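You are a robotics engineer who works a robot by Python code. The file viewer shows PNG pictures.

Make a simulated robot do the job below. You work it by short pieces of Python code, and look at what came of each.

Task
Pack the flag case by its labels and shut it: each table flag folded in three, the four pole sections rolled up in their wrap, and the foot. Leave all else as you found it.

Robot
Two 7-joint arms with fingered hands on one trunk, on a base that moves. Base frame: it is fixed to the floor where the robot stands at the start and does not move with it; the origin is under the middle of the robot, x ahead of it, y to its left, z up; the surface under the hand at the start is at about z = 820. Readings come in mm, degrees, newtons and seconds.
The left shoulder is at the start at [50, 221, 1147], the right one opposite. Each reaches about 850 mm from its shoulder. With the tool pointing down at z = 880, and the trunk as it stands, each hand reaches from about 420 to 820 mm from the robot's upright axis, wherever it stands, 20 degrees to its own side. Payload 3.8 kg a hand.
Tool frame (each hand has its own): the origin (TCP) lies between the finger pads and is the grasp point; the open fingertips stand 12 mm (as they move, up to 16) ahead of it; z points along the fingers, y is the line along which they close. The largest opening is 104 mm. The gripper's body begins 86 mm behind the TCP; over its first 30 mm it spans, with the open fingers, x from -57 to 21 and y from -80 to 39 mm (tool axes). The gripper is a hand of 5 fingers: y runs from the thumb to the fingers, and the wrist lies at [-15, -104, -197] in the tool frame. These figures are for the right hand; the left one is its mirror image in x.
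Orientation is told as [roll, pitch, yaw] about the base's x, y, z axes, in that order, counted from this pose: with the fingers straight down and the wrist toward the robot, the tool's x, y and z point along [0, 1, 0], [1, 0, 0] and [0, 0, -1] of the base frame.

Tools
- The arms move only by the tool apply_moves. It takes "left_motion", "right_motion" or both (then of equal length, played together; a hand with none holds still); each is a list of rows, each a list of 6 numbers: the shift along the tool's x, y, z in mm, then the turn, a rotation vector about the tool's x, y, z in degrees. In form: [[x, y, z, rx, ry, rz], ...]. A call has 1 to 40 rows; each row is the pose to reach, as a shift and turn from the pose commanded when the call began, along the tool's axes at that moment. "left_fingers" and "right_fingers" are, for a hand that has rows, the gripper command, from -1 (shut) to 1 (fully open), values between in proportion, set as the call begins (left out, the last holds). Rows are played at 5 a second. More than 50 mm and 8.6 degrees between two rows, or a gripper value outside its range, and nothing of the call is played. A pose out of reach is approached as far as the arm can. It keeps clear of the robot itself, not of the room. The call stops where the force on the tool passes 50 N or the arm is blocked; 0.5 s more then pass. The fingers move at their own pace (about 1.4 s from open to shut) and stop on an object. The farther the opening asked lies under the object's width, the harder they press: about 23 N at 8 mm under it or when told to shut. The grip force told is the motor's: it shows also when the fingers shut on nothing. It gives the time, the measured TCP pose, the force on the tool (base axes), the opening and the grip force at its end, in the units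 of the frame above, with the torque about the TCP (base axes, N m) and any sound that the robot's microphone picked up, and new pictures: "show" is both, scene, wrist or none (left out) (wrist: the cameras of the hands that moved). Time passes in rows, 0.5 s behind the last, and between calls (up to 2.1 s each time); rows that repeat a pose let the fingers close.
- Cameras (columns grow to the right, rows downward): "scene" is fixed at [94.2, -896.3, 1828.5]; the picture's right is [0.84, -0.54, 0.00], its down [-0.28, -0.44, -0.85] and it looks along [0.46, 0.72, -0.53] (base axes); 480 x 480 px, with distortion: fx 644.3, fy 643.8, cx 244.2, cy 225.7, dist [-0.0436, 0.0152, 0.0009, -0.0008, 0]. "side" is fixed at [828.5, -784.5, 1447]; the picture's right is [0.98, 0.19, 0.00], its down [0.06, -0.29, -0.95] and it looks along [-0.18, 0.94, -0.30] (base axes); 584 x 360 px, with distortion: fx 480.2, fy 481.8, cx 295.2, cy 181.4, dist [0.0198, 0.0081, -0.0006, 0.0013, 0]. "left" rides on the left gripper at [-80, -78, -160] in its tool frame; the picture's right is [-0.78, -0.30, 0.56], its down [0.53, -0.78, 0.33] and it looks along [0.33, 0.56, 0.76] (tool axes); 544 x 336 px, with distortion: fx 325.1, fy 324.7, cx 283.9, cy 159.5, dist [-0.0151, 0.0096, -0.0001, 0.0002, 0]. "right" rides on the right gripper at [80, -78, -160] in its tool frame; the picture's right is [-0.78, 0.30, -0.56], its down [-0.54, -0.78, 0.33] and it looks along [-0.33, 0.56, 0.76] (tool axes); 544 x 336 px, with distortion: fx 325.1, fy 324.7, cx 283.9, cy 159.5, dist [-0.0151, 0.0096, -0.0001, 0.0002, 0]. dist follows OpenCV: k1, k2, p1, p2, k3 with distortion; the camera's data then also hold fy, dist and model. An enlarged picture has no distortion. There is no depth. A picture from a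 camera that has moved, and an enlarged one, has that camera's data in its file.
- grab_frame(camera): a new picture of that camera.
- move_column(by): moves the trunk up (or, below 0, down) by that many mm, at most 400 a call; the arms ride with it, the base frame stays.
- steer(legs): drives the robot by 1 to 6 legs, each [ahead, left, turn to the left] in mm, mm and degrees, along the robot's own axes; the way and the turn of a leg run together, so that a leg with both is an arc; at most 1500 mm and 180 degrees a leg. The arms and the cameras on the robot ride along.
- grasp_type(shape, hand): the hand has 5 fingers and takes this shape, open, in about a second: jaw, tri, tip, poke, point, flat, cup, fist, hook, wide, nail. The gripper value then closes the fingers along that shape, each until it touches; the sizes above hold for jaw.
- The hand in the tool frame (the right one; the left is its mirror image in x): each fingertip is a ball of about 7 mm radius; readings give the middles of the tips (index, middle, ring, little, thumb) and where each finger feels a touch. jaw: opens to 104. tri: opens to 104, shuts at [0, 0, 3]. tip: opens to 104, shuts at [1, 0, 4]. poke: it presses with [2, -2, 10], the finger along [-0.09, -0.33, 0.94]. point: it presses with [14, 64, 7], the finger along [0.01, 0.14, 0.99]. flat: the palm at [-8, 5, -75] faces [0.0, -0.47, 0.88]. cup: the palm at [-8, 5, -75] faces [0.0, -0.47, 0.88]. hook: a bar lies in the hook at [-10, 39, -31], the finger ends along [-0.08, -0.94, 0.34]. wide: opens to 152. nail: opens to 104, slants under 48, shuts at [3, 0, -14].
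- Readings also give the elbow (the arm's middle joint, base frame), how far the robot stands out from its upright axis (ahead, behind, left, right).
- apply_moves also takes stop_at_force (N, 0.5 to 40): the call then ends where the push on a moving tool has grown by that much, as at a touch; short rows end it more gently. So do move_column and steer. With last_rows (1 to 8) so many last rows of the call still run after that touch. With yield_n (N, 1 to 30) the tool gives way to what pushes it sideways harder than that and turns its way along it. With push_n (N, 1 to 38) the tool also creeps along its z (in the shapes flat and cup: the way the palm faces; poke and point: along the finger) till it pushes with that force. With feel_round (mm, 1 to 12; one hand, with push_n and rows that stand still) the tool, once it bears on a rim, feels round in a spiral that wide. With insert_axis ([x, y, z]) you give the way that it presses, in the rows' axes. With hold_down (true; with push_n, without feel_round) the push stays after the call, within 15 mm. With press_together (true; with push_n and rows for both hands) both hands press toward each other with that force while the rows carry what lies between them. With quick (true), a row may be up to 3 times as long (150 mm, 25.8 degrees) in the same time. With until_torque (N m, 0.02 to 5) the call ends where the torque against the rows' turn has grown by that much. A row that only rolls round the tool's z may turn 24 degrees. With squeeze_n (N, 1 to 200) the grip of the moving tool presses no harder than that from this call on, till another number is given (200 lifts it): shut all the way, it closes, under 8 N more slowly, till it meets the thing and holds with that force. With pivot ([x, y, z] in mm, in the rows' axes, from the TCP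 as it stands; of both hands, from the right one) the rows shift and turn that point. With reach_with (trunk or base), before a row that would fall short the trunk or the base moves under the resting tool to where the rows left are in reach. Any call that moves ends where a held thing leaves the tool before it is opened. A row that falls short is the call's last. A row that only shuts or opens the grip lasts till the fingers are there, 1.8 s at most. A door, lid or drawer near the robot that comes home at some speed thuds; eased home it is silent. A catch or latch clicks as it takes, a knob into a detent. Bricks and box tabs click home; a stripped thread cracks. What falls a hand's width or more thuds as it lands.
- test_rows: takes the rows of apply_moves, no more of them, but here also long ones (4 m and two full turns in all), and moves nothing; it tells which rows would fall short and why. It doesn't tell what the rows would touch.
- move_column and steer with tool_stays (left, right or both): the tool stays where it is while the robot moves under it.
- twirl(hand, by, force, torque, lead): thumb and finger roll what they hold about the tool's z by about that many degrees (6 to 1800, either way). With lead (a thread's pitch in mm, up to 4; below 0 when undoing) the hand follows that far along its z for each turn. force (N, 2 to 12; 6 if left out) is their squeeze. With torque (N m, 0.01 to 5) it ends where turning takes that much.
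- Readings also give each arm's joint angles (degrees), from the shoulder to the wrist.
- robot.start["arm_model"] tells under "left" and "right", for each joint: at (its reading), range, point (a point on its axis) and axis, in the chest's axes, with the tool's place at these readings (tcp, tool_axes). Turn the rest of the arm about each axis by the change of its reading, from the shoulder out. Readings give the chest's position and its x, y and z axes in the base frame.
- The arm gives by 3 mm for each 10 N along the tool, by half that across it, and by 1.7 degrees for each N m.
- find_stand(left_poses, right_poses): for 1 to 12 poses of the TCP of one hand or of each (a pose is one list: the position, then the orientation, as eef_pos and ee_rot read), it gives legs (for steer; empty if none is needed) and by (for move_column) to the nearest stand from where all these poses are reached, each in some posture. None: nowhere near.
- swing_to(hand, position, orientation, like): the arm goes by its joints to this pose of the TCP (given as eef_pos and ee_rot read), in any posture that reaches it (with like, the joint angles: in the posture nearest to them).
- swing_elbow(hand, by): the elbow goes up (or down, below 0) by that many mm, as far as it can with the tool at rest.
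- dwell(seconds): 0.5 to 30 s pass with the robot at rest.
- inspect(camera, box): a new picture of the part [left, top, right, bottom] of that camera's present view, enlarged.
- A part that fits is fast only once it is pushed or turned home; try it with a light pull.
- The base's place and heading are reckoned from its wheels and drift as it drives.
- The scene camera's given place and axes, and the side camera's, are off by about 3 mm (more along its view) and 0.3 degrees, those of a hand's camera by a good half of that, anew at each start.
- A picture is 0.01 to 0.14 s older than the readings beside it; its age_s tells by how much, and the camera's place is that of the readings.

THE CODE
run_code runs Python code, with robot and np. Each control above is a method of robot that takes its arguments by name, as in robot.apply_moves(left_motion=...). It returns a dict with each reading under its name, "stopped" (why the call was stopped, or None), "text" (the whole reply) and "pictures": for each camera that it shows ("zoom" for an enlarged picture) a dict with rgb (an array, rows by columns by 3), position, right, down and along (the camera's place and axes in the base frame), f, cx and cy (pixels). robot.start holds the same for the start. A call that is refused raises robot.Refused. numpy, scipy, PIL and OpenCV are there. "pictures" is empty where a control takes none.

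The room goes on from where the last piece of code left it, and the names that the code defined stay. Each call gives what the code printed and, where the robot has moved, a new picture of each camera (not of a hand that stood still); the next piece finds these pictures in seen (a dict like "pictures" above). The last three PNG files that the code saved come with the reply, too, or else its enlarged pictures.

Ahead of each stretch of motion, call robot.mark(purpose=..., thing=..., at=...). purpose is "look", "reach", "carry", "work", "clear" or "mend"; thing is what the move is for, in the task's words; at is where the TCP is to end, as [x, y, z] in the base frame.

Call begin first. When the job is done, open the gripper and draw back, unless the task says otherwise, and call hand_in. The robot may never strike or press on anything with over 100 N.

Request:
begin()

```text
The code runs in /workdir/runs/start0.
clock: 0.0
left_eef_pos: [486.9, 122.7, 1268.9]
left_ee_rot: [0.1, -0.1, 0.1]
left_ft_force: [0.4, -0.2, -0.1]
left_wrist_torque: [-0.01, 0.01, 0.0]
left_gripper_width: 103.5
left_gripper_force: 0.1
left_shape: jaw
left_fingertips: [[-5.7, 58.2, 3.3], [10.8, 59.1, 3.9], [28.1, 59.6, 0.7], [43.3, 56.8, -19.8], [0.4, -59.2, 1.9]]
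left_joint angles: [114.5, 32.0, -53.4, 93.4, 72.5, -115.2, 51.8]
left_elbow: [297.4, 357.9, 1238.2]
right_eef_pos: [465.8, -370.8, 1283.6]
right_ee_rot: [0.0, 0.0, 0.0]
right_ft_force: [0.2, 0.3, 0.2]
right_wrist_torque: [0.01, 0.02, -0.01]
right_gripper_width: 103.5
right_gripper_force: 0.0
right_shape: jaw
right_fingertips: [[6.2, 57.5, 2.6], [-10.7, 58.9, 4.6], [-28.2, 59.2, 0.1], [-42.4, 57.7, -18.8], [-0.1, -59.6, 1.7]]
right_joint angles: [109.2, 59.5, -41.2, 88.5, -104.9, 115.1, -159.9]
right_elbow: [209.1, -460.1, 1206.2]
trunk travel left (down, up): [-225.0, 231.0]
robot x, y, heading: [-1.5, 0.2, 0.3]
stands out: [563.0, 316.0, 435.0, 536.0]
chest position: [11.7, 0.1, 1152.8]
chest axes: [[0.99, 0.0, -0.1411], [0.0, 1.0, 0.0001], [0.1411, -0.0001, 0.99]]
at 0 s; pictures: scene, right, left, side
```

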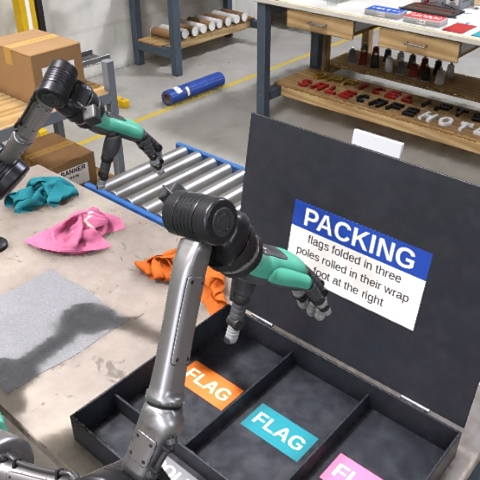

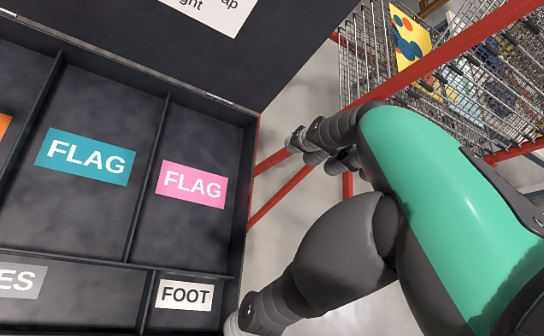

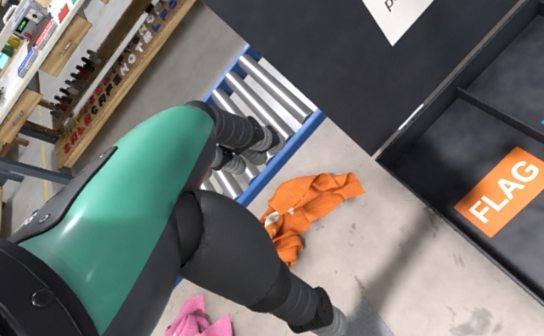

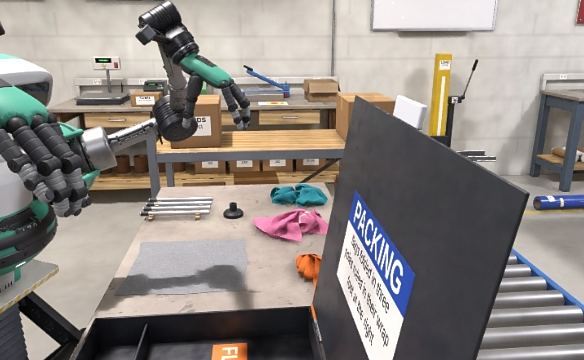

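```python
import os, json
print(robot.start.keys())
print(robot.start['text'] if 'text' in robot.start else '')
print(json.dumps(robot.start['arm_model'], default=str)[:3000])
for k,v in robot.start['pictures'].items():
    print(k, {a:(b if a!='rgb' else b.shape) for a,b in v.items()})
r=robot.inspect(camera='side', box=[100,170,360,330])
print({a:(b if a!='rgb' else b.shape) for a,b in r['pictures']['zoom'].items()})
r=robot.inspect(camera='scene', box=[0,160,240,400])
r=robot.inspect(camera='scene', box=[60,270,300,480])
```

```text
dict_keys(['stopped', 'text', 'clock', 'left_eef_pos', 'left_ee_rot', 'left_ft_force', 'left_wrist_torque', 'left_gripper_width', 'left_gripper_force', 'left_shape', 'left_fingertips', 'left_joint angles', 'left_elbow', 'right_eef_pos', 'right_ee_rot', 'right_ft_force', 'right_wrist_torque', 'right_gripper_width', 'right_gripper_force', 'right_shape', 'right_fingertips', 'right_joint angles', 'right_elbow', 'trunk travel left (down, up)', 'robot x, y, heading', 'stands out', 'chest position', 'chest axes', 'pictures', 'arm_model'])
clock: 0.0
left_eef_pos: [486.9, 122.7, 1268.9]
left_ee_rot: [0.1, -0.1, 0.1]
left_ft_force: [0.4, -0.2, -0.1]
left_wrist_torque: [-0.01, 0.01, 0.0]
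left_gripper_width: 103.5
left_gripper_force: 0.1
left_shape: jaw
left_fingertips: [[-5.7, 58.2, 3.3], [10.8, 59.1, 3.9], [28.1, 59.6, 0.7], [43.3, 56.8, -19.8], [0.4, -59.2, 1.9]]
left_joint angles: [114.5, 32.0, -53.4, 93.4, 72.5, -115.2, 51.8]
left_elbow: [297.4, 357.9, 1238.2]
right_eef_pos: [465.8, -370.8, 1283.6]
right_ee_rot: [0.0, 0.0, 0.0]
right_ft_force: [0.2, 0.3, 0.2]
right_wrist_torque: [0.01, 0.02, -0.01]
right_gripper_width: 103.5
right_gripper_force: 0.0
right_shape: jaw
right_fingertips: [[6.2, 57.5, 2.6], [-10.7, 58.9, 4.6], [-28.2, 59.2, 0.1], [-42.4, 57.7, -18.8], [-0.1, -59.6, 1.7]]
right_joint angles: [109.2, 59.5, -41.2, 88.5, -104.9, 115.1, -159.9]
right_elbow: [209.1, -460.1, 1206.2]
trunk travel left (down, up): [-225.0, 231.0]
robot x, y, heading: [-1.5, 0.2, 0.3]
stands out: [563.0, 316.0, 435.0, 536.0]
chest position: [11.7, 0.1, 1152.8]
chest axes: [[0.99, 0.0, -0.1411], [0.0, 1.0, 0.0001], [0.1411, -0.0001, 0.99]]
{"left": {"at": [114.54, 32.04, -53.43, 93.4, 72.5, -115.17, 51.82], "range": [[-66.0, 170.0], [-23.0, 147.0], [-147.0, 147.0], [2.0, 144.0], [-164.0, 164.0], [-115.0, 115.0], [-172.0, 172.0]], "point": [[39.7, 152.1, 0.2], [39.7, 221.2, 0.2], [107.2, 267.6, 31.1], [269.0, 356.0, 124.3], [301.8, 295.8, 209.1], [322.8, 137.2, 364.6], [361.7, 137.2, 325.7]], "axis": [[0.0, -1.0, 0.0001], [-0.4156, 0.0001, 0.9096], [-0.771, -0.5306, -0.3522], [0.6213, -0.5051, -0.5991], [-0.094, 0.711, -0.6969], [-0.5551, -0.6185, -0.5562], [-0.708, 0.0005, 0.7062]], "slides": [false, false, false, false, false, false, false], "tcp": [453.9, 122.1, 184.0], "tool_axes": [[0.0001, 1.0, -0.0006], [0.9901, 0.0, 0.1405], [0.1405, -0.0006, -0.9901]]}, "right": {"at": [109.17, 59.46, -41.19, 88.52, -104.91, 115.06, -159.86], "range": [[-66.0, 170.0], [-23.0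, 147.0], [-147.0, 147.0], [2.0, 144.0], [-164.0, 164.0], [-115.0, 115.0], [-172.0, 172.0]], "point": [[39.7, -152.0, 0.2], [39.7, -221.0, 0.2], [81.7, -296.5, 14.9], [188.3, -462.6, 75.6], [233.9, -455.6, 174.4], [300.9, -386.0, 375.4], [339.9, -386.0, 336.5]], "axis": [[0.0, -1.0, 0.0001], [0.3287, -0.0001, -0.9444], [0.4799, -0.8613, 0.1671], [-0.8286, -0.3823, 0.409], [0.3007, 0.3123, 0.9012], [-0.2432, 0.9387, -0.2441], [0.708, -0.0002, -0.7062]], "slides": [false, false, false, false, false, false, false], "tcp": [432.0, -371.0, 194.7], "tool_axes": [[-0.0001, 1.0, -0.0004], [0.9901, 0.0002, 0.1405], [0.1405, -0.0004, -0.9901]]}}
scene {'position': array([  94.2, -896.3, 1828.5]), 'right': array([ 0.8417, -0.5399,  0.    ]), 'down': array([-0.2846, -0.4436, -0.8498]), 'along': array([ 0.4589,  0.7153, -0.527 ]), 'f': 644.3, 'cx': 244.2, 'cy': 225.7, 'fy': 643.8, 'dist': array([-0.0436,  0.0152,  0.0009, -0.0008,  0.    ]), 'model': 'radial', 'age_s': 0.066, 'rgb': (480, 480, 3)}
right {'position': array([ 391.4, -290.7, 1442.5]), 'right': array([ 0.2962, -0.7758,  0.5571]), 'down': array([-0.7773, -0.5347, -0.3314]), 'along': array([ 0.555 , -0.3348, -0.7615]), 'f': 325.1, 'cx': 283.9, 'cy': 159.5, 'fy': 324.7, 'dist': array([-0.0151,  0.0096, -0.0001,  0.0002,  0.    ]), 'model': 'radial', 'age_s': 0.03, 'rgb': (336, 544, 3)}
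left {'position': array([ 408.8,   41. , 1431.1]), 'right': array([-0.2964, -0.7761, -0.5567]), 'down': array([-0.777 ,  0.5348, -0.3319]), 'along': array([ 0.5553,  0.334 , -0.7616]), 'f': 325.1, 'cx': 283.9, 'cy': 159.5, 'fy': 324.7, 'dist': array([-0.0151,  0.0096, -0.0001,  0.0002,  0.    ]), 'model': 'radial', 'age_s': 0.025, 'rgb': (336, 544, 3)}
side {'position': array([ 828.5, -784.5, 1447. ]), 'right': array([0.9815, 0.1915, 0.    ]), 'down': array([ 0.0573, -0.2938, -0.9541]), 'along': array([-0.1827,  0.9365, -0.2994]), 'f': 480.2, 'cx': 295.2, 'cy': 181.4, 'fy': 481.8, 'dist': array([ 0.0198,  0.0081, -0.0006,  0.0013,  0.    ]), 'model': 'radial', 'age_s': 0.109, 'rgb': (360, 584, 3)}
{'position': array([ 828.5, -784.5, 1447. ]), 'right': array([0.9815, 0.1915, 0.    ]), 'down': array([ 0.0573, -0.2938, -0.9541]), 'along': array([-0.1827,  0.9365, -0.2994]), 'f': 1080.3, 'cx': 438.2, 'cy': 26.0, 'age_s': 0.109, 'rgb': (359, 584, 3)}
at 0 s; pictures: 002_zoom.png, 003_zoom.png, 004_zoom.png
```

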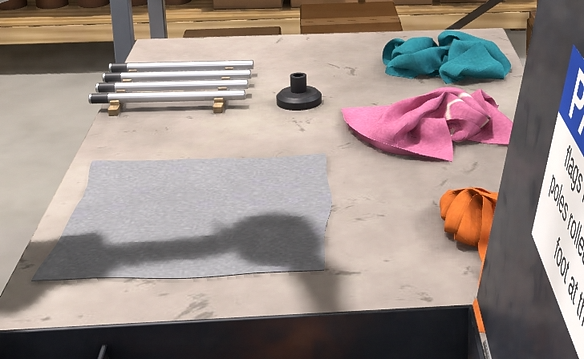

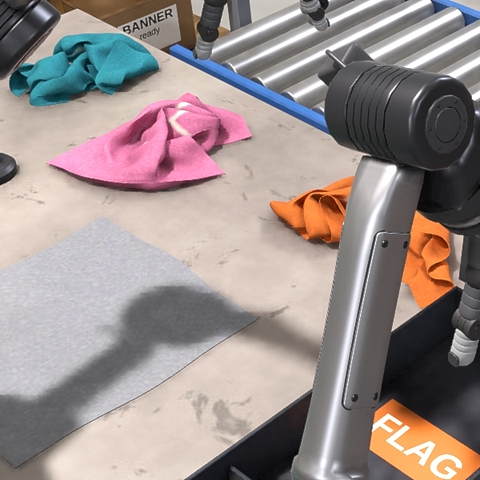

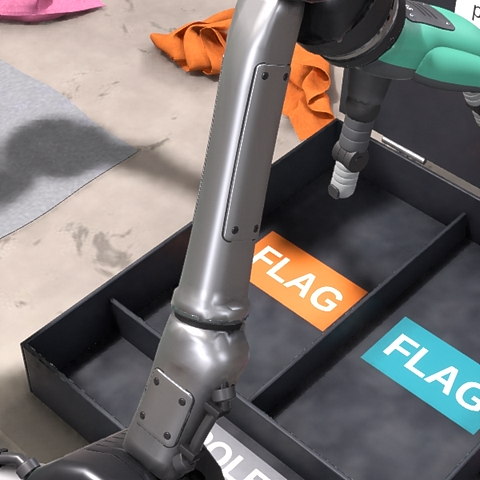

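```python
import cv2
from PIL import Image, ImageDraw
from scipy.spatial.transform import Rotation as Rot
np.set_printoptions(precision=1, suppress=True, linewidth=160)
def ray(cam,u,v):
    f=cam['f']; fy=cam.get('fy',f)
    if cam.get('dist') is not None and np.any(cam.get('dist')):
        K=np.array([[f,0,cam['cx']],[0,fy,cam['cy']],[0,0,1.]])
        p=cv2.undistortPoints(np.array([[[u,v]]],float),K,np.array(cam['dist'],float))[0,0]
    else: p=[(u-cam['cx'])/f,(v-cam['cy'])/fy]
    d=np.array(cam['along'])+p[0]*np.array(cam['right'])+p[1]*np.array(cam['down'])
    return np.array(cam['position'],float), d/np.linalg.norm(d)
def onz(cam,u,v,z):
    o,d=ray(cam,u,v); return o+d*(z-o[2])/d[2]
def proj(cam,P):
    P=np.atleast_2d(np.array(P,float))-np.array(cam['position'])
    X=P@np.array(cam['right']);Y=P@np.array(cam['down']);Z=P@np.array(cam['along'])
    x=X/Z;y=Y/Z
    if cam.get('dist') is not None:
        k1,k2,p1,p2,k3=cam['dist']; r2=x*x+y*y; s=1+k1*r2+k2*r2*r2+k3*r2**3
        x,y=x*s+2*p1*x*y+p2*(r2+2*x*x), y*s+p1*(r2+2*y*y)+2*p2*x*y
    return np.stack([cam['f']*x+cam['cx'],cam.get('fy',cam['f'])*y+cam['cy']],1)
def tri(*obs):
    A=np.zeros((3,3));b=np.zeros(3);rs=[]
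    for cam,u,v in obs:
        o,d=ray(cam,u,v);M=np.eye(3)-np.outer(d,d);A+=M;b+=M@o;rs.append((o,M))
    p=np.linalg.solve(A,b)
    return p,[round(float(np.linalg.norm(M@(p-o))),1) for o,M in rs]
def zoom(cam,box):
    return robot.inspect(camera=cam,box=box)['pictures']['zoom']
def grab(cam):
    return robot.grab_frame(camera=cam)['pictures'][cam]
def ortho(cam,x0,x1,y0,y1,z,s=1.0,grid=50,name=None):
    # top view: up = +x, left = +y
    W=int((y1-y0)*s);H=int((x1-x0)*s)
    yy,xx=np.meshgrid(y1-(np.arange(W)+.5)/s,x1-(np.arange(H)+.5)/s)
    uv=proj(cam,np.stack([xx.ravel(),yy.ravel(),np.full(xx.size,z)],1)).astype(np.float32)
    im=cv2.remap(cam['rgb'],uv[:,0].reshape(H,W),uv[:,1].reshape(H,W),cv2.INTER_CUBIC)
    I=Image.fromarray(im);D=ImageDraw.Draw(I,'RGBA')
    if grid:
        for x in range(int(np.ceil(x0/grid)*grid),int(x1)+1,grid):
            D.line([(0,(x1-x)*s),(W,(x1-x)*s)],fill=(255,255,0,70));D.text((2,(x1-x)*s),str(x),fill=(255,0,0,255))
        for y in range(int(np.ceil(y0/grid)*grid),int(y1)+1,grid):
            D.line([((y1-y)*s,0),((y1-y)*s,H)],fill=(255,255,0,70));D.text(((y1-y)*s+2,2),str(y),fill=(255,0,0,255))
    if name: I.save(name)
    return I
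S0=robot.start['pictures']
ortho(S0['side'],200,1100,-500,1300,820,s=0.7,grid=100,name='a.png')
ortho(S0['scene'],200,1100,-500,1300,820,s=0.7,grid=100,name='b.png')
ortho(S0['left'],200,1100,-500,1300,820,s=0.7,grid=100,name='c.png')
```

```text
at 0 s; pictures: a.png, b.png, c.png
```

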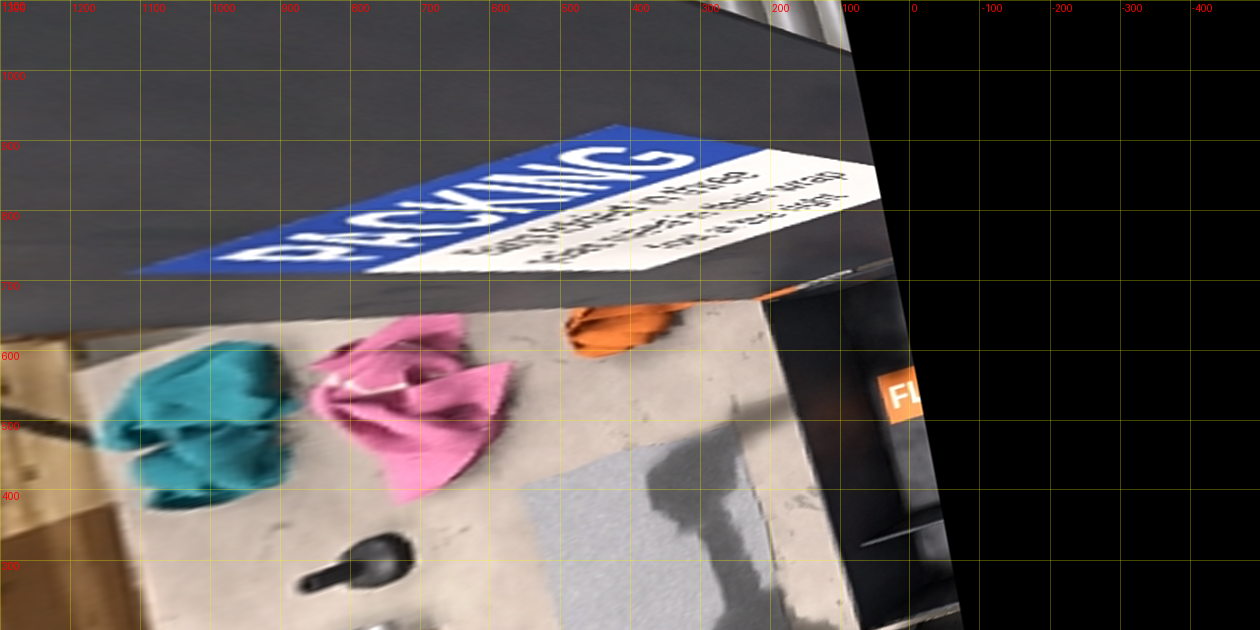

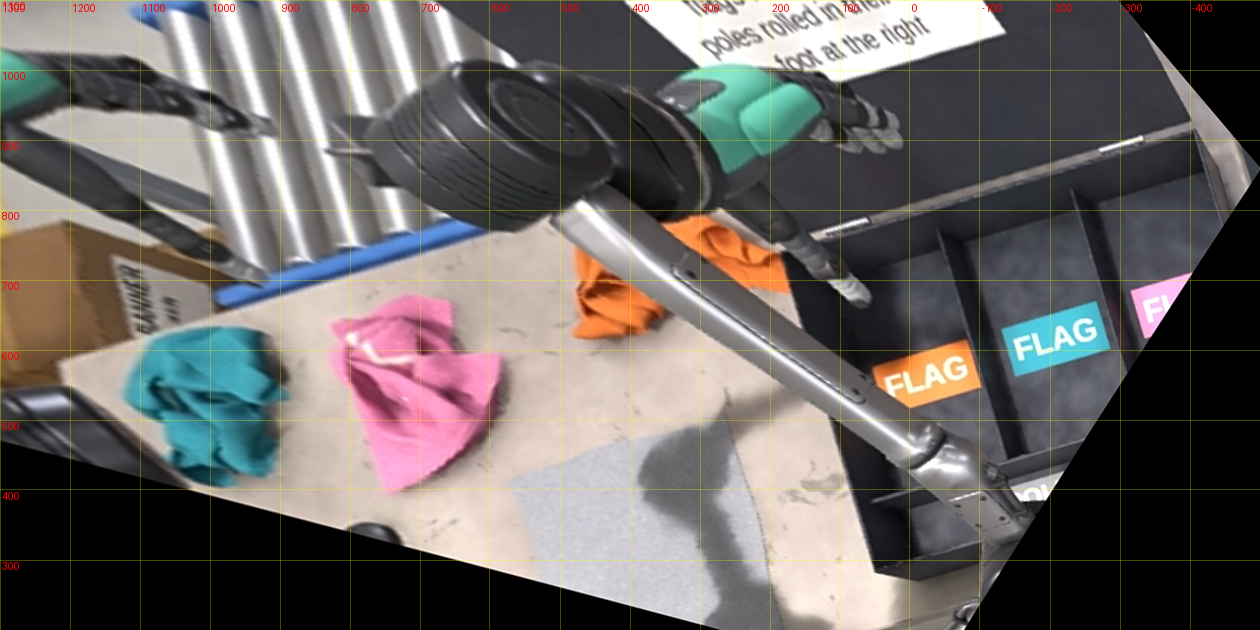

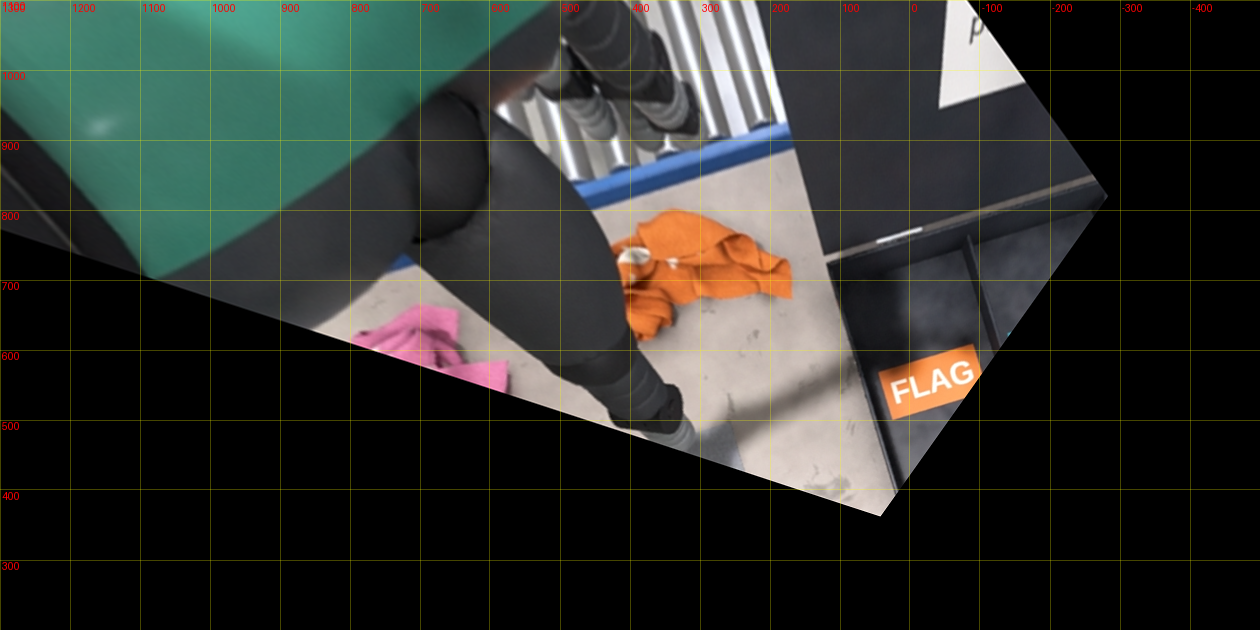

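```python
def hires(cam,box,n=2):
    # list of zooms tiling the box
    l,t,r,b=box; out=[]
    for i in range(n):
        for j in range(n):
            w=(r-l)/n;h=(b-t)/n
            out.append(zoom(cam,[int(max(l+i*w-2,l)),int(max(t+j*h-2,t)),int(min(l+(i+1)*w+2,r)),int(min(t+(j+1)*h+2,b))]))
    return out
TH=np.radians(16.0)
def Rz(a): return np.array([[np.cos(a),-np.sin(a),0],[np.sin(a),np.cos(a),0],[0,0,1]])
def T2B(p): return np.array(p,float)@Rz(TH).T
def B2T(p): return np.array(p,float)@Rz(TH)
def orthoT(cams,x0,x1,y0,y1,z,s=1.0,grid=50,name=None):
    if isinstance(cams,dict): cams=[cams]
    W=int((y1-y0)*s);H=int((x1-x0)*s)
    yy,xx=np.meshgrid(y1-(np.arange(W)+.5)/s,x1-(np.arange(H)+.5)/s)
    P=T2B(np.stack([xx.ravel(),yy.ravel(),np.full(xx.size,z)],1))
    im=np.zeros((H,W,3),np.uint8)
    for cam in cams:
        uv=proj(cam,P).astype(np.float32);h,w=cam['rgb'].shape[:2]
        ok=((uv[:,0]>=1)&(uv[:,0]<w-2)&(uv[:,1]>=1)&(uv[:,1]<h-2)&((P-cam['position'])@cam['along']>0)).reshape(H,W)
        r=cv2.remap(cam['rgb'],uv[:,0].reshape(H,W),uv[:,1].reshape(H,W),cv2.INTER_CUBIC)
        im[ok]=r[ok]
    I=Image.fromarray(im);D=ImageDraw.Draw(I,'RGBA')
    if grid:
        for x in range(int(np.ceil(x0/grid)*grid),int(x1)+1,grid):
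            D.line([(0,(x1-x)*s),(W,(x1-x)*s)],fill=(255,255,0,60));D.text((2,(x1-x)*s),str(x),fill=(255,0,0,255))
        for y in range(int(np.ceil(y0/grid)*grid),int(y1)+1,grid):
            D.line([((y1-y)*s,0),((y1-y)*s,H)],fill=(255,255,0,60));D.text(((y1-y)*s+2,2),str(y),fill=(255,0,0,255))
    if name: I.save(name)
    return I
sideZ=hires('side',[70,170,350,360],3)
sceneZ=hires('scene',[0,150,480,480],4)
orthoT(sideZ,100,1000,-300,1200,820,s=0.9,grid=100,name='a.png')
orthoT(sceneZ,100,1000,-700,1200,820,s=0.75,grid=100,name='b.png')
orthoT(S0['right'],100,1000,-900,300,820,s=0.9,grid=100,name='c.png')
```

```text
at 0 s; pictures: a.png, b.png, c.png
```

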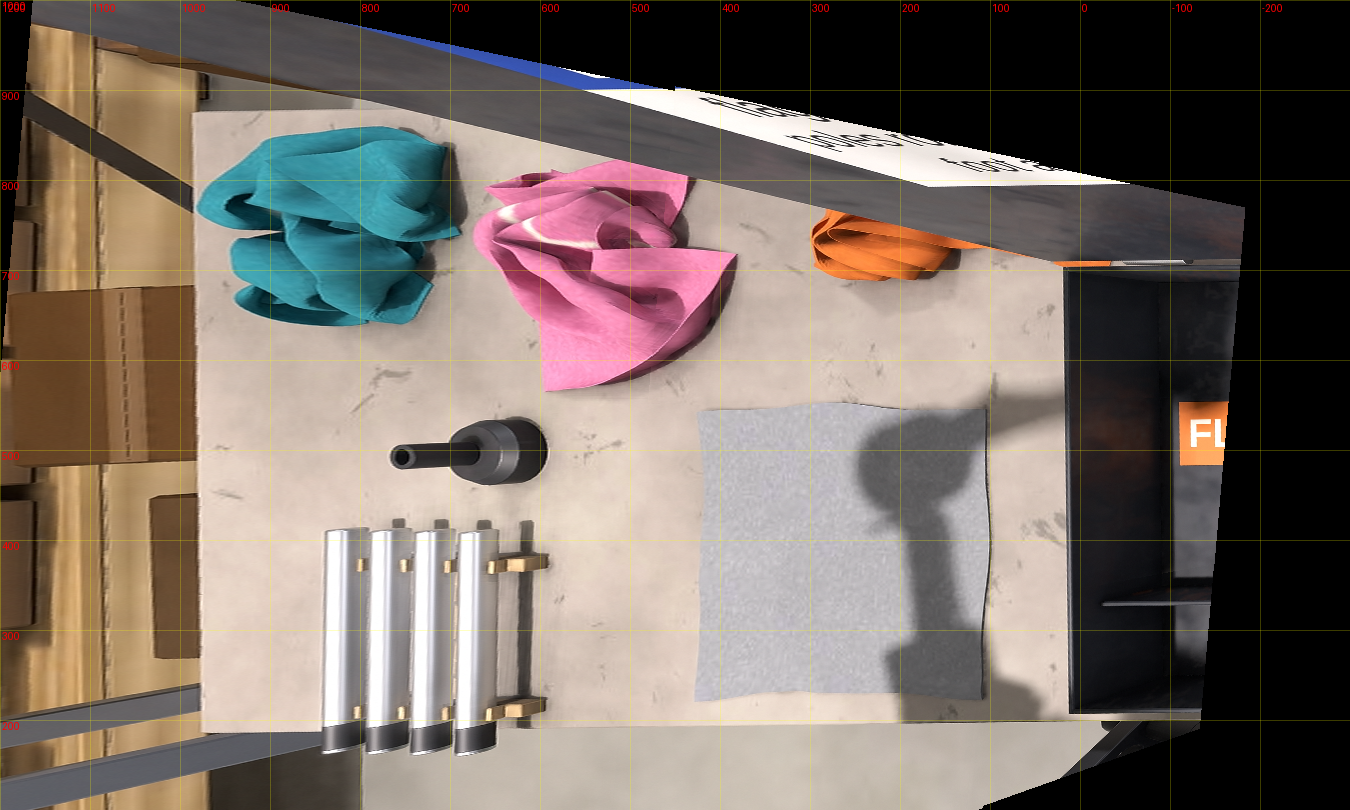

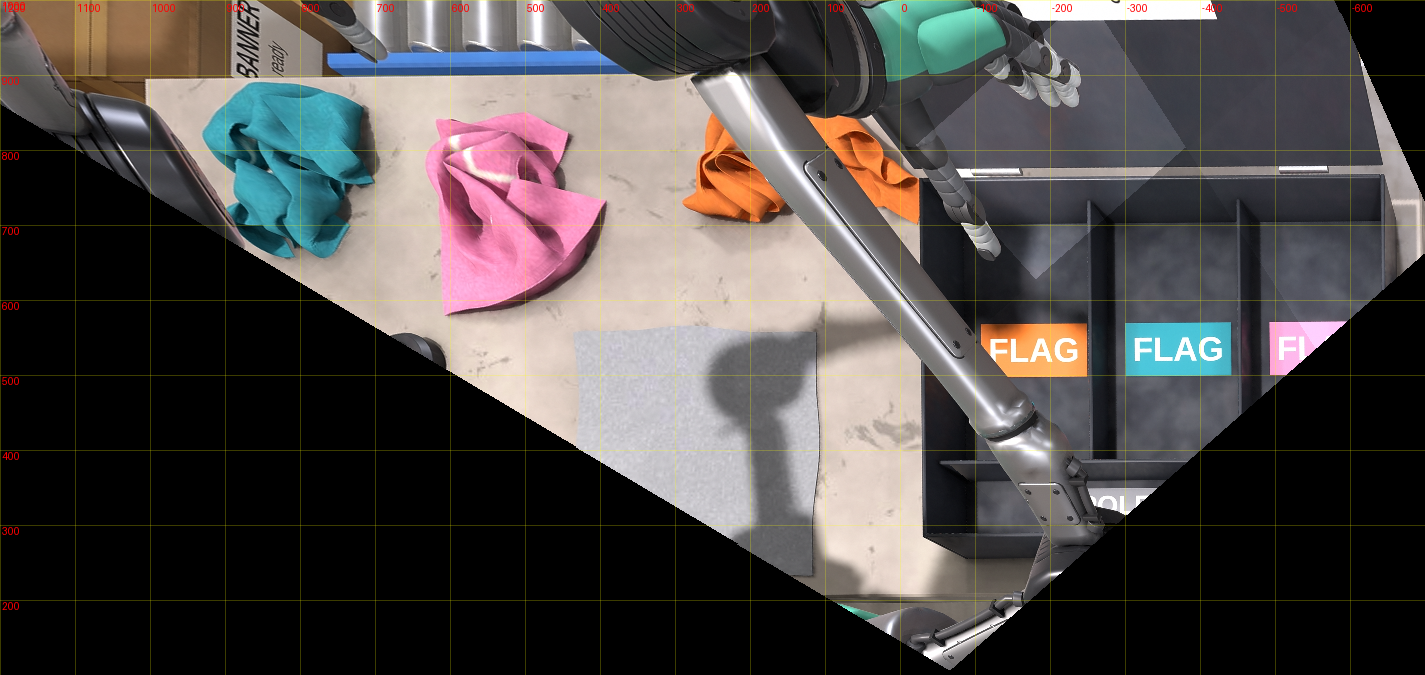

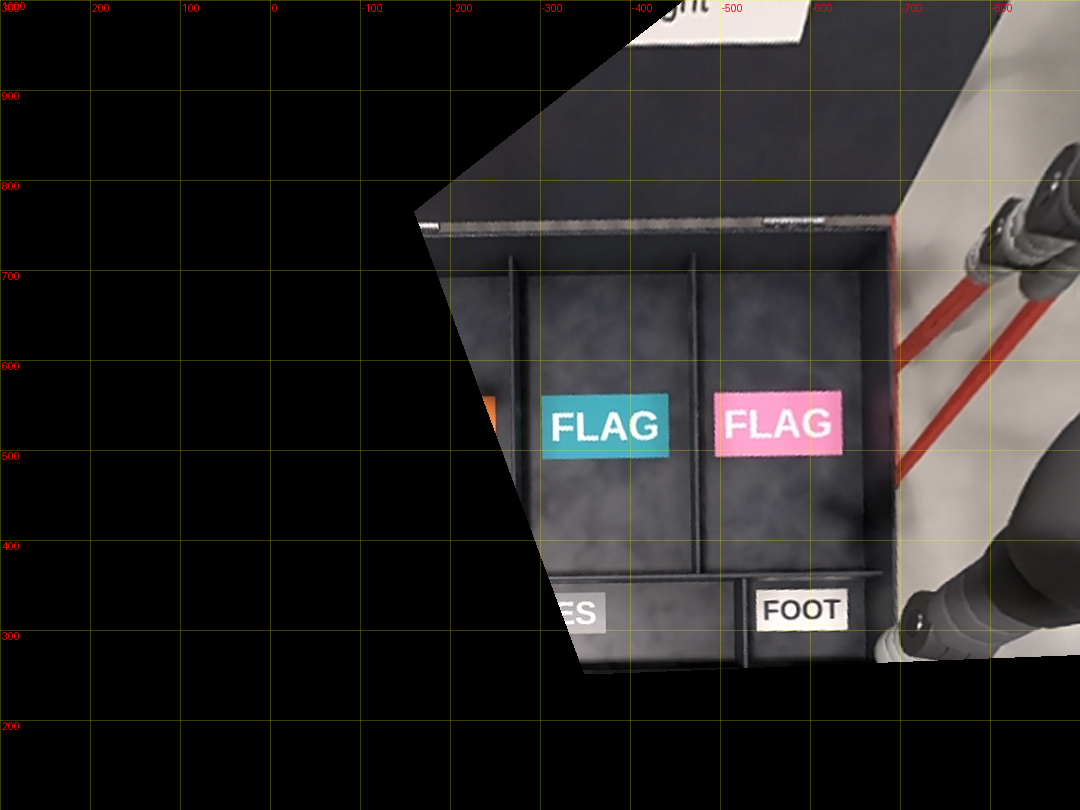

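```python
z1=zoom('side',[0,150,200,360])
z2=zoom('side',[130,180,260,240])
z3=zoom('scene',[330,110,430,190])
```

```text
at 0 s; pictures: 030_zoom.png, 031_zoom.png, 032_zoom.png
```

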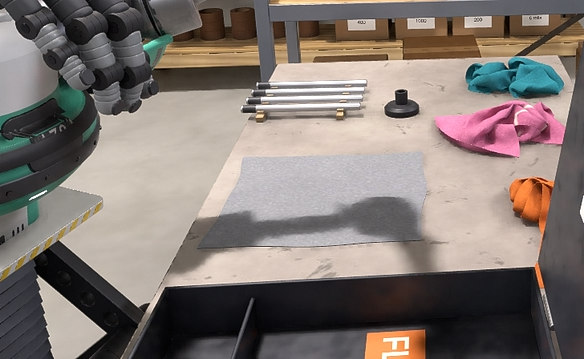

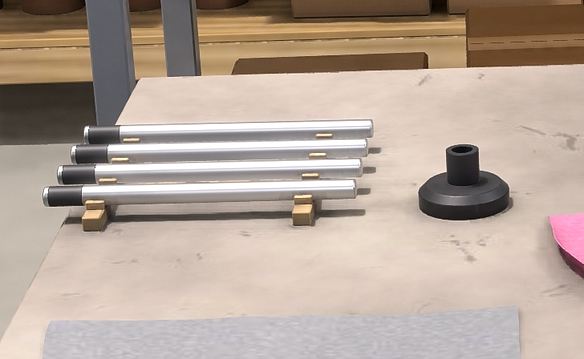

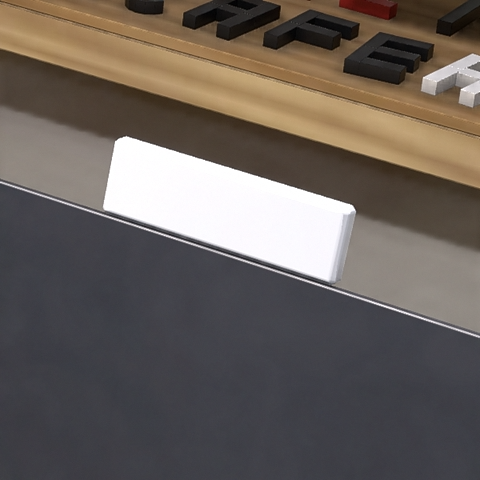

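```python
zp_sc=zoom('scene',[18,180,133,295])
zp_sd=zoom('side',[245,195,345,255])
zt_sc=zoom('scene',[0,152,84,236])
```

```text
at 0 s; pictures: 033_zoom.png, 034_zoom.png, 035_zoom.png
```

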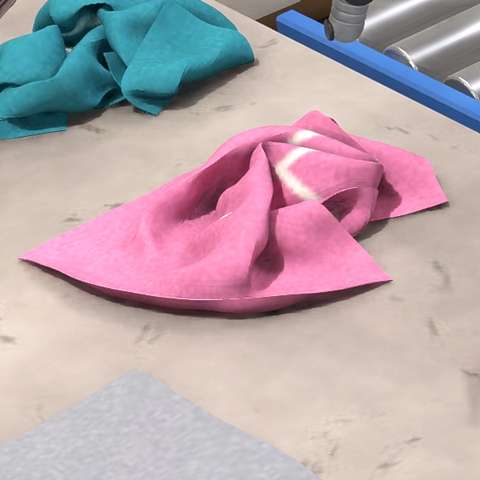

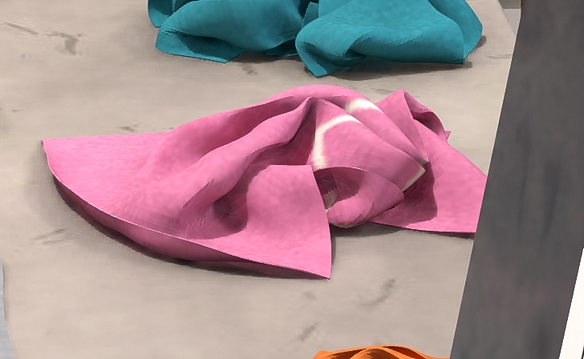

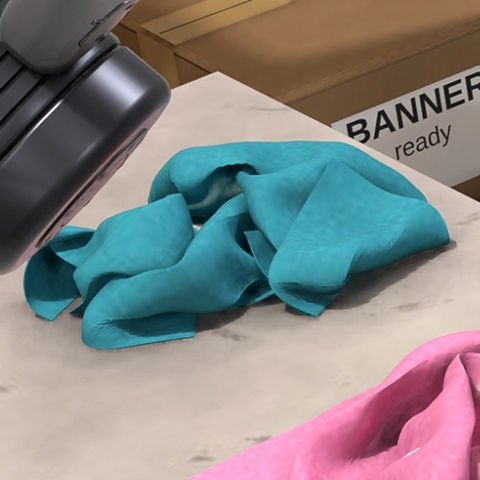

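```python
zt_sd=zoom('side',[250,168,348,228])
zo_l=zoom('left',[230,160,400,280])
zo_sc=zoom('scene',[128,222,238,332])
```

```text
at 0 s; pictures: 036_zoom.png, 037_zoom.png, 038_zoom.png
```

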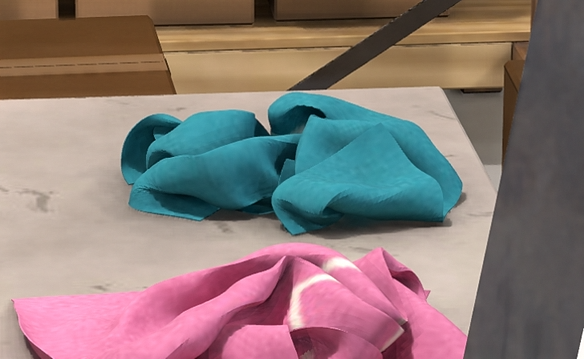

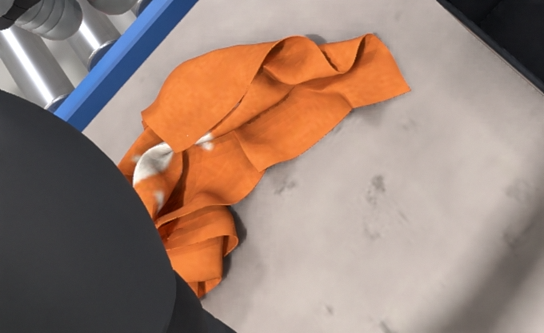

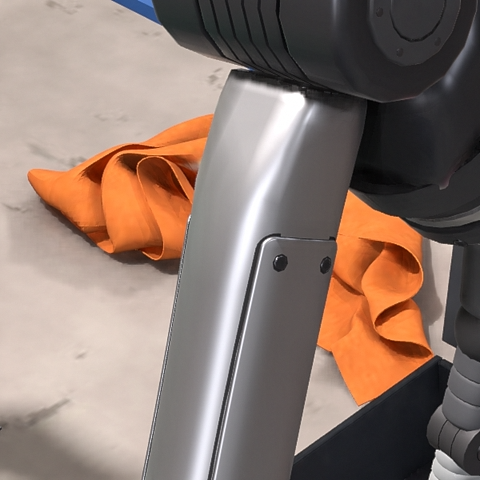

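```python
zc1=zoom('side',[60,285,340,360])
zc2=zoom('scene',[200,285,480,480])
zc3=zoom('right',[0,20,290,336])
```

```text
at 0 s; pictures: 039_zoom.png, 040_zoom.png, 041_zoom.png
```

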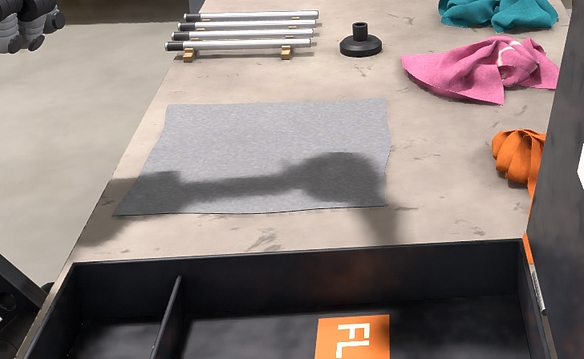

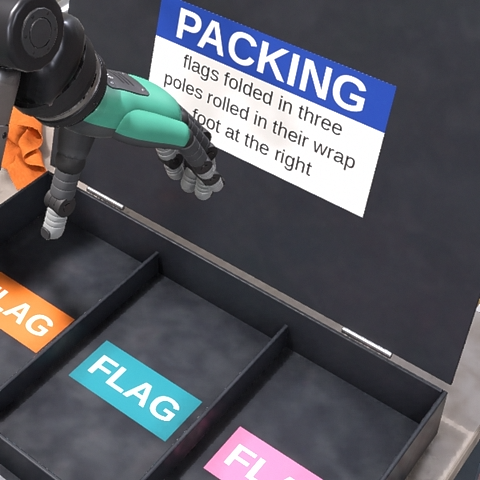

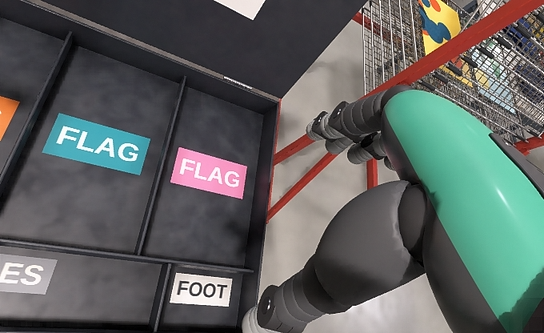

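```python
def tT(*obs):
    p,e=tri(*obs); return B2T(p).round(1),e
sc=S0['scene'];sd=S0['side'];L0=S0['left'];R0=S0['right']
print('far right rim',tT((zc2,446,392),(zc3,277,101)))
print('div2 far top',tT((zc2,287,325),(zc3,185,76)))
print('div1 far top',tT((zc2,158,251),(zc3,70,32)))
print('teal label TL',tT((zc2,106,341),(zc3,58,113)),'TR',tT((zc2,201,402),(zc3,150,141)),'BR',tT((zc2,167,441),(zc3,139,175)),'BL',tT((zc2,70,375),(zc3,42,152)))
print('far left rim',tT((zc2,52,171),(zc1,522,239),(L0,374,157)))
print('near left rim',tT((sc,70.5,416),(zc1,73,263)))
print('div0 left top',tT((sc,115.5,394),(zc1,180,276)))
print('lid TL',tT((sc,251,113),(sd,356,95)))
print('lid BR',tT((zc2,452,385),(zc3,279,97)))
print('tab TL',tT((z3,116,140),(sd,397,96)),'tab TR',tT((z3,346,207),(sd,420,104)))
print('pink 1',tT((zp_sc,18,259),(zp_sd,42,140)))
print('pink 2',tT((zp_sc,393,280),(zp_sd,330,279)))
print('pink 4',tT((zp_sc,335,121),(zp_sd,451,132)))
print('pink edge',tT((zp_sc,318,200),(zp_sd,311,166)))
print('orange',tT((zo_sc,360,405),(zo_l,411,90)))
print('teal a',tT((zt_sc,317,317),(zt_sd,294,235)),'b',tT((zt_sc,193,336),(zt_sd,199,221)),'c',tT((zt_sc,331,159),(zt_sd,381,124)),'d',tT((zt_sc,182,193),(zt_sd,253,114)),'e',tT((zt_sc,449,243),(zt_sd,443,222)))
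print('table far left corner',tT((zt_sc,218,71),(zt_sd,440,87)))
```

```text
far right rim (array([ 709.4, -658.3,  879.1]), [2.6, 2.6])
div2 far top (array([ 697. , -467.3,  857. ]), [3.9, 3.9])
div1 far top (array([ 691.8, -277.1,  861. ]), [5.2, 5.2])
teal label TL (array([ 558.7, -304. ,  827.8]), [3.4, 3.4]) TR (array([ 556.4, -444.7,  831.7]), [4.1, 4.1]) BR (array([ 493. , -444.7,  826.3]), [4.4, 4.4]) BL (array([ 489.5, -307.1,  830.8]), [3.7, 3.7])
far left rim (array([695.4, -89.8, 889.6]), [6.0, 5.9, 3.6])
near left rim (array([250.9, -98.4, 893.1]), [3.7, 3.7])
div0 left top (array([ 351.9, -102.9,  875.3]), [3.3, 3.3])
lid TL (array([ 773.4,  -87.4, 1333.6]), [2.8, 2.8])
lid BR (array([ 718.7, -659.9,  883.1]), [2.8, 2.8])
tab TL (array([ 780.3, -326.2, 1363.4]), [3.9, 3.9]) tab TR (array([ 778.9, -424.5, 1366.3]), [3.5, 3.5])
pink 1 (array([567.8, 586.5, 827.4]), [5.0, 5.0])
pink 2 (array([719.5, 373.5, 828.1]), [5.0, 5.0])
pink 4 (array([810.1, 551.2, 840.7]), [7.5, 7.5])
pink edge (array([715.9, 443.1, 864.3]), [5.2, 5.2])
orange (array([694.7, -25.8, 822.6]), [4.4, 4.4])
teal a (array([742. , 677.3, 829. ]), [5.5, 5.5]) b (array([685.2, 709.4, 828.9]), [6.1, 6.1]) c (array([803.7, 740.3, 879.3]), [5.9, 5.9]) d (array([723.9, 763.8, 881.1]), [6.4, 6.4]) e (array([836.8, 687.5, 831.2]), [6.0, 6.0])
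table far left corner (array([877.2, 977.6, 828.1]), [6.7, 6.7])
at 0 s; pictures: none, as the robot has not moved
```

```python
R_home=np.array([[0,1,0],[1,0,0],[0,0,-1.]])  # columns: tool x,y,z in base
def rpy2R(rpy): return Rot.from_euler('xyz',rpy,degrees=True).as_matrix()@R_home
def R2rpy(R): return Rot.from_matrix(R@R_home.T).as_euler('xyz',degrees=True)
def tips(st,h):
    return np.array(st[h+'_eef_pos'])+np.array(st[h+'_fingertips'])@rpy2R(st[h+'_ee_rot']).T
def overlay(cam,P,rad=7,name=None,scale=2):
    I=Image.fromarray(cam['rgb']).resize((cam['rgb'].shape[1]*scale,cam['rgb'].shape[0]*scale),Image.BICUBIC);D=ImageDraw.Draw(I)
    P=np.atleast_2d(P)
    for p,uv in zip(P,proj(cam,P)):
        r=rad*cam['f']/((p-cam['position'])@cam['along'])*scale; u,v=(uv+.5)*scale
        D.ellipse([u-r,v-r,u+r,v+r],outline=(255,0,0))
    if name:I.save(name)
    return I
def zoomat(cam,P,half):
    c=S0[cam] if cam in('scene','side') else grab(cam)
    uv=proj(c,P).mean(0);h,w=c['rgb'].shape[:2]
    hx=half*w/h
    l=int(np.clip(uv[0]-hx,0,w-2*hx));t=int(np.clip(uv[1]-half,0,h-2*half))
    return zoom(cam,[l,t,int(l+2*hx),int(t+2*half)])
st=robot.start
tl=tips(st,'left');tr=tips(st,'right')
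f1=zoomat('scene',tl,45);f2=zoomat('scene',tr,65);f3=zoomat('side',tl,30)
overlay(f1,tl,name='a.png');overlay(f2,tr,name='b.png');overlay(f3,tl,name='c.png')
print(proj(f1,tl)*2,proj(f2,tr)*2,proj(f3,tl)*2)
```

```text
[[665.8 519.3]
 [630.1 485.8]
 [589.7 433.3]
 [530.7 304.9]
 [ 33.6 668.5]] [[517.2 393.1]
 [579.1 448.9]
 [641.9 481.9]
 [692.3 445.2]
 [-11.5 643.2]] [[685.  425.2]
 [719.3 410.3]
 [750.9 372.7]
 [756.4 237.6]
 [ 27.5 386.3]]
at 0 s; pictures: a.png, b.png, c.png
```

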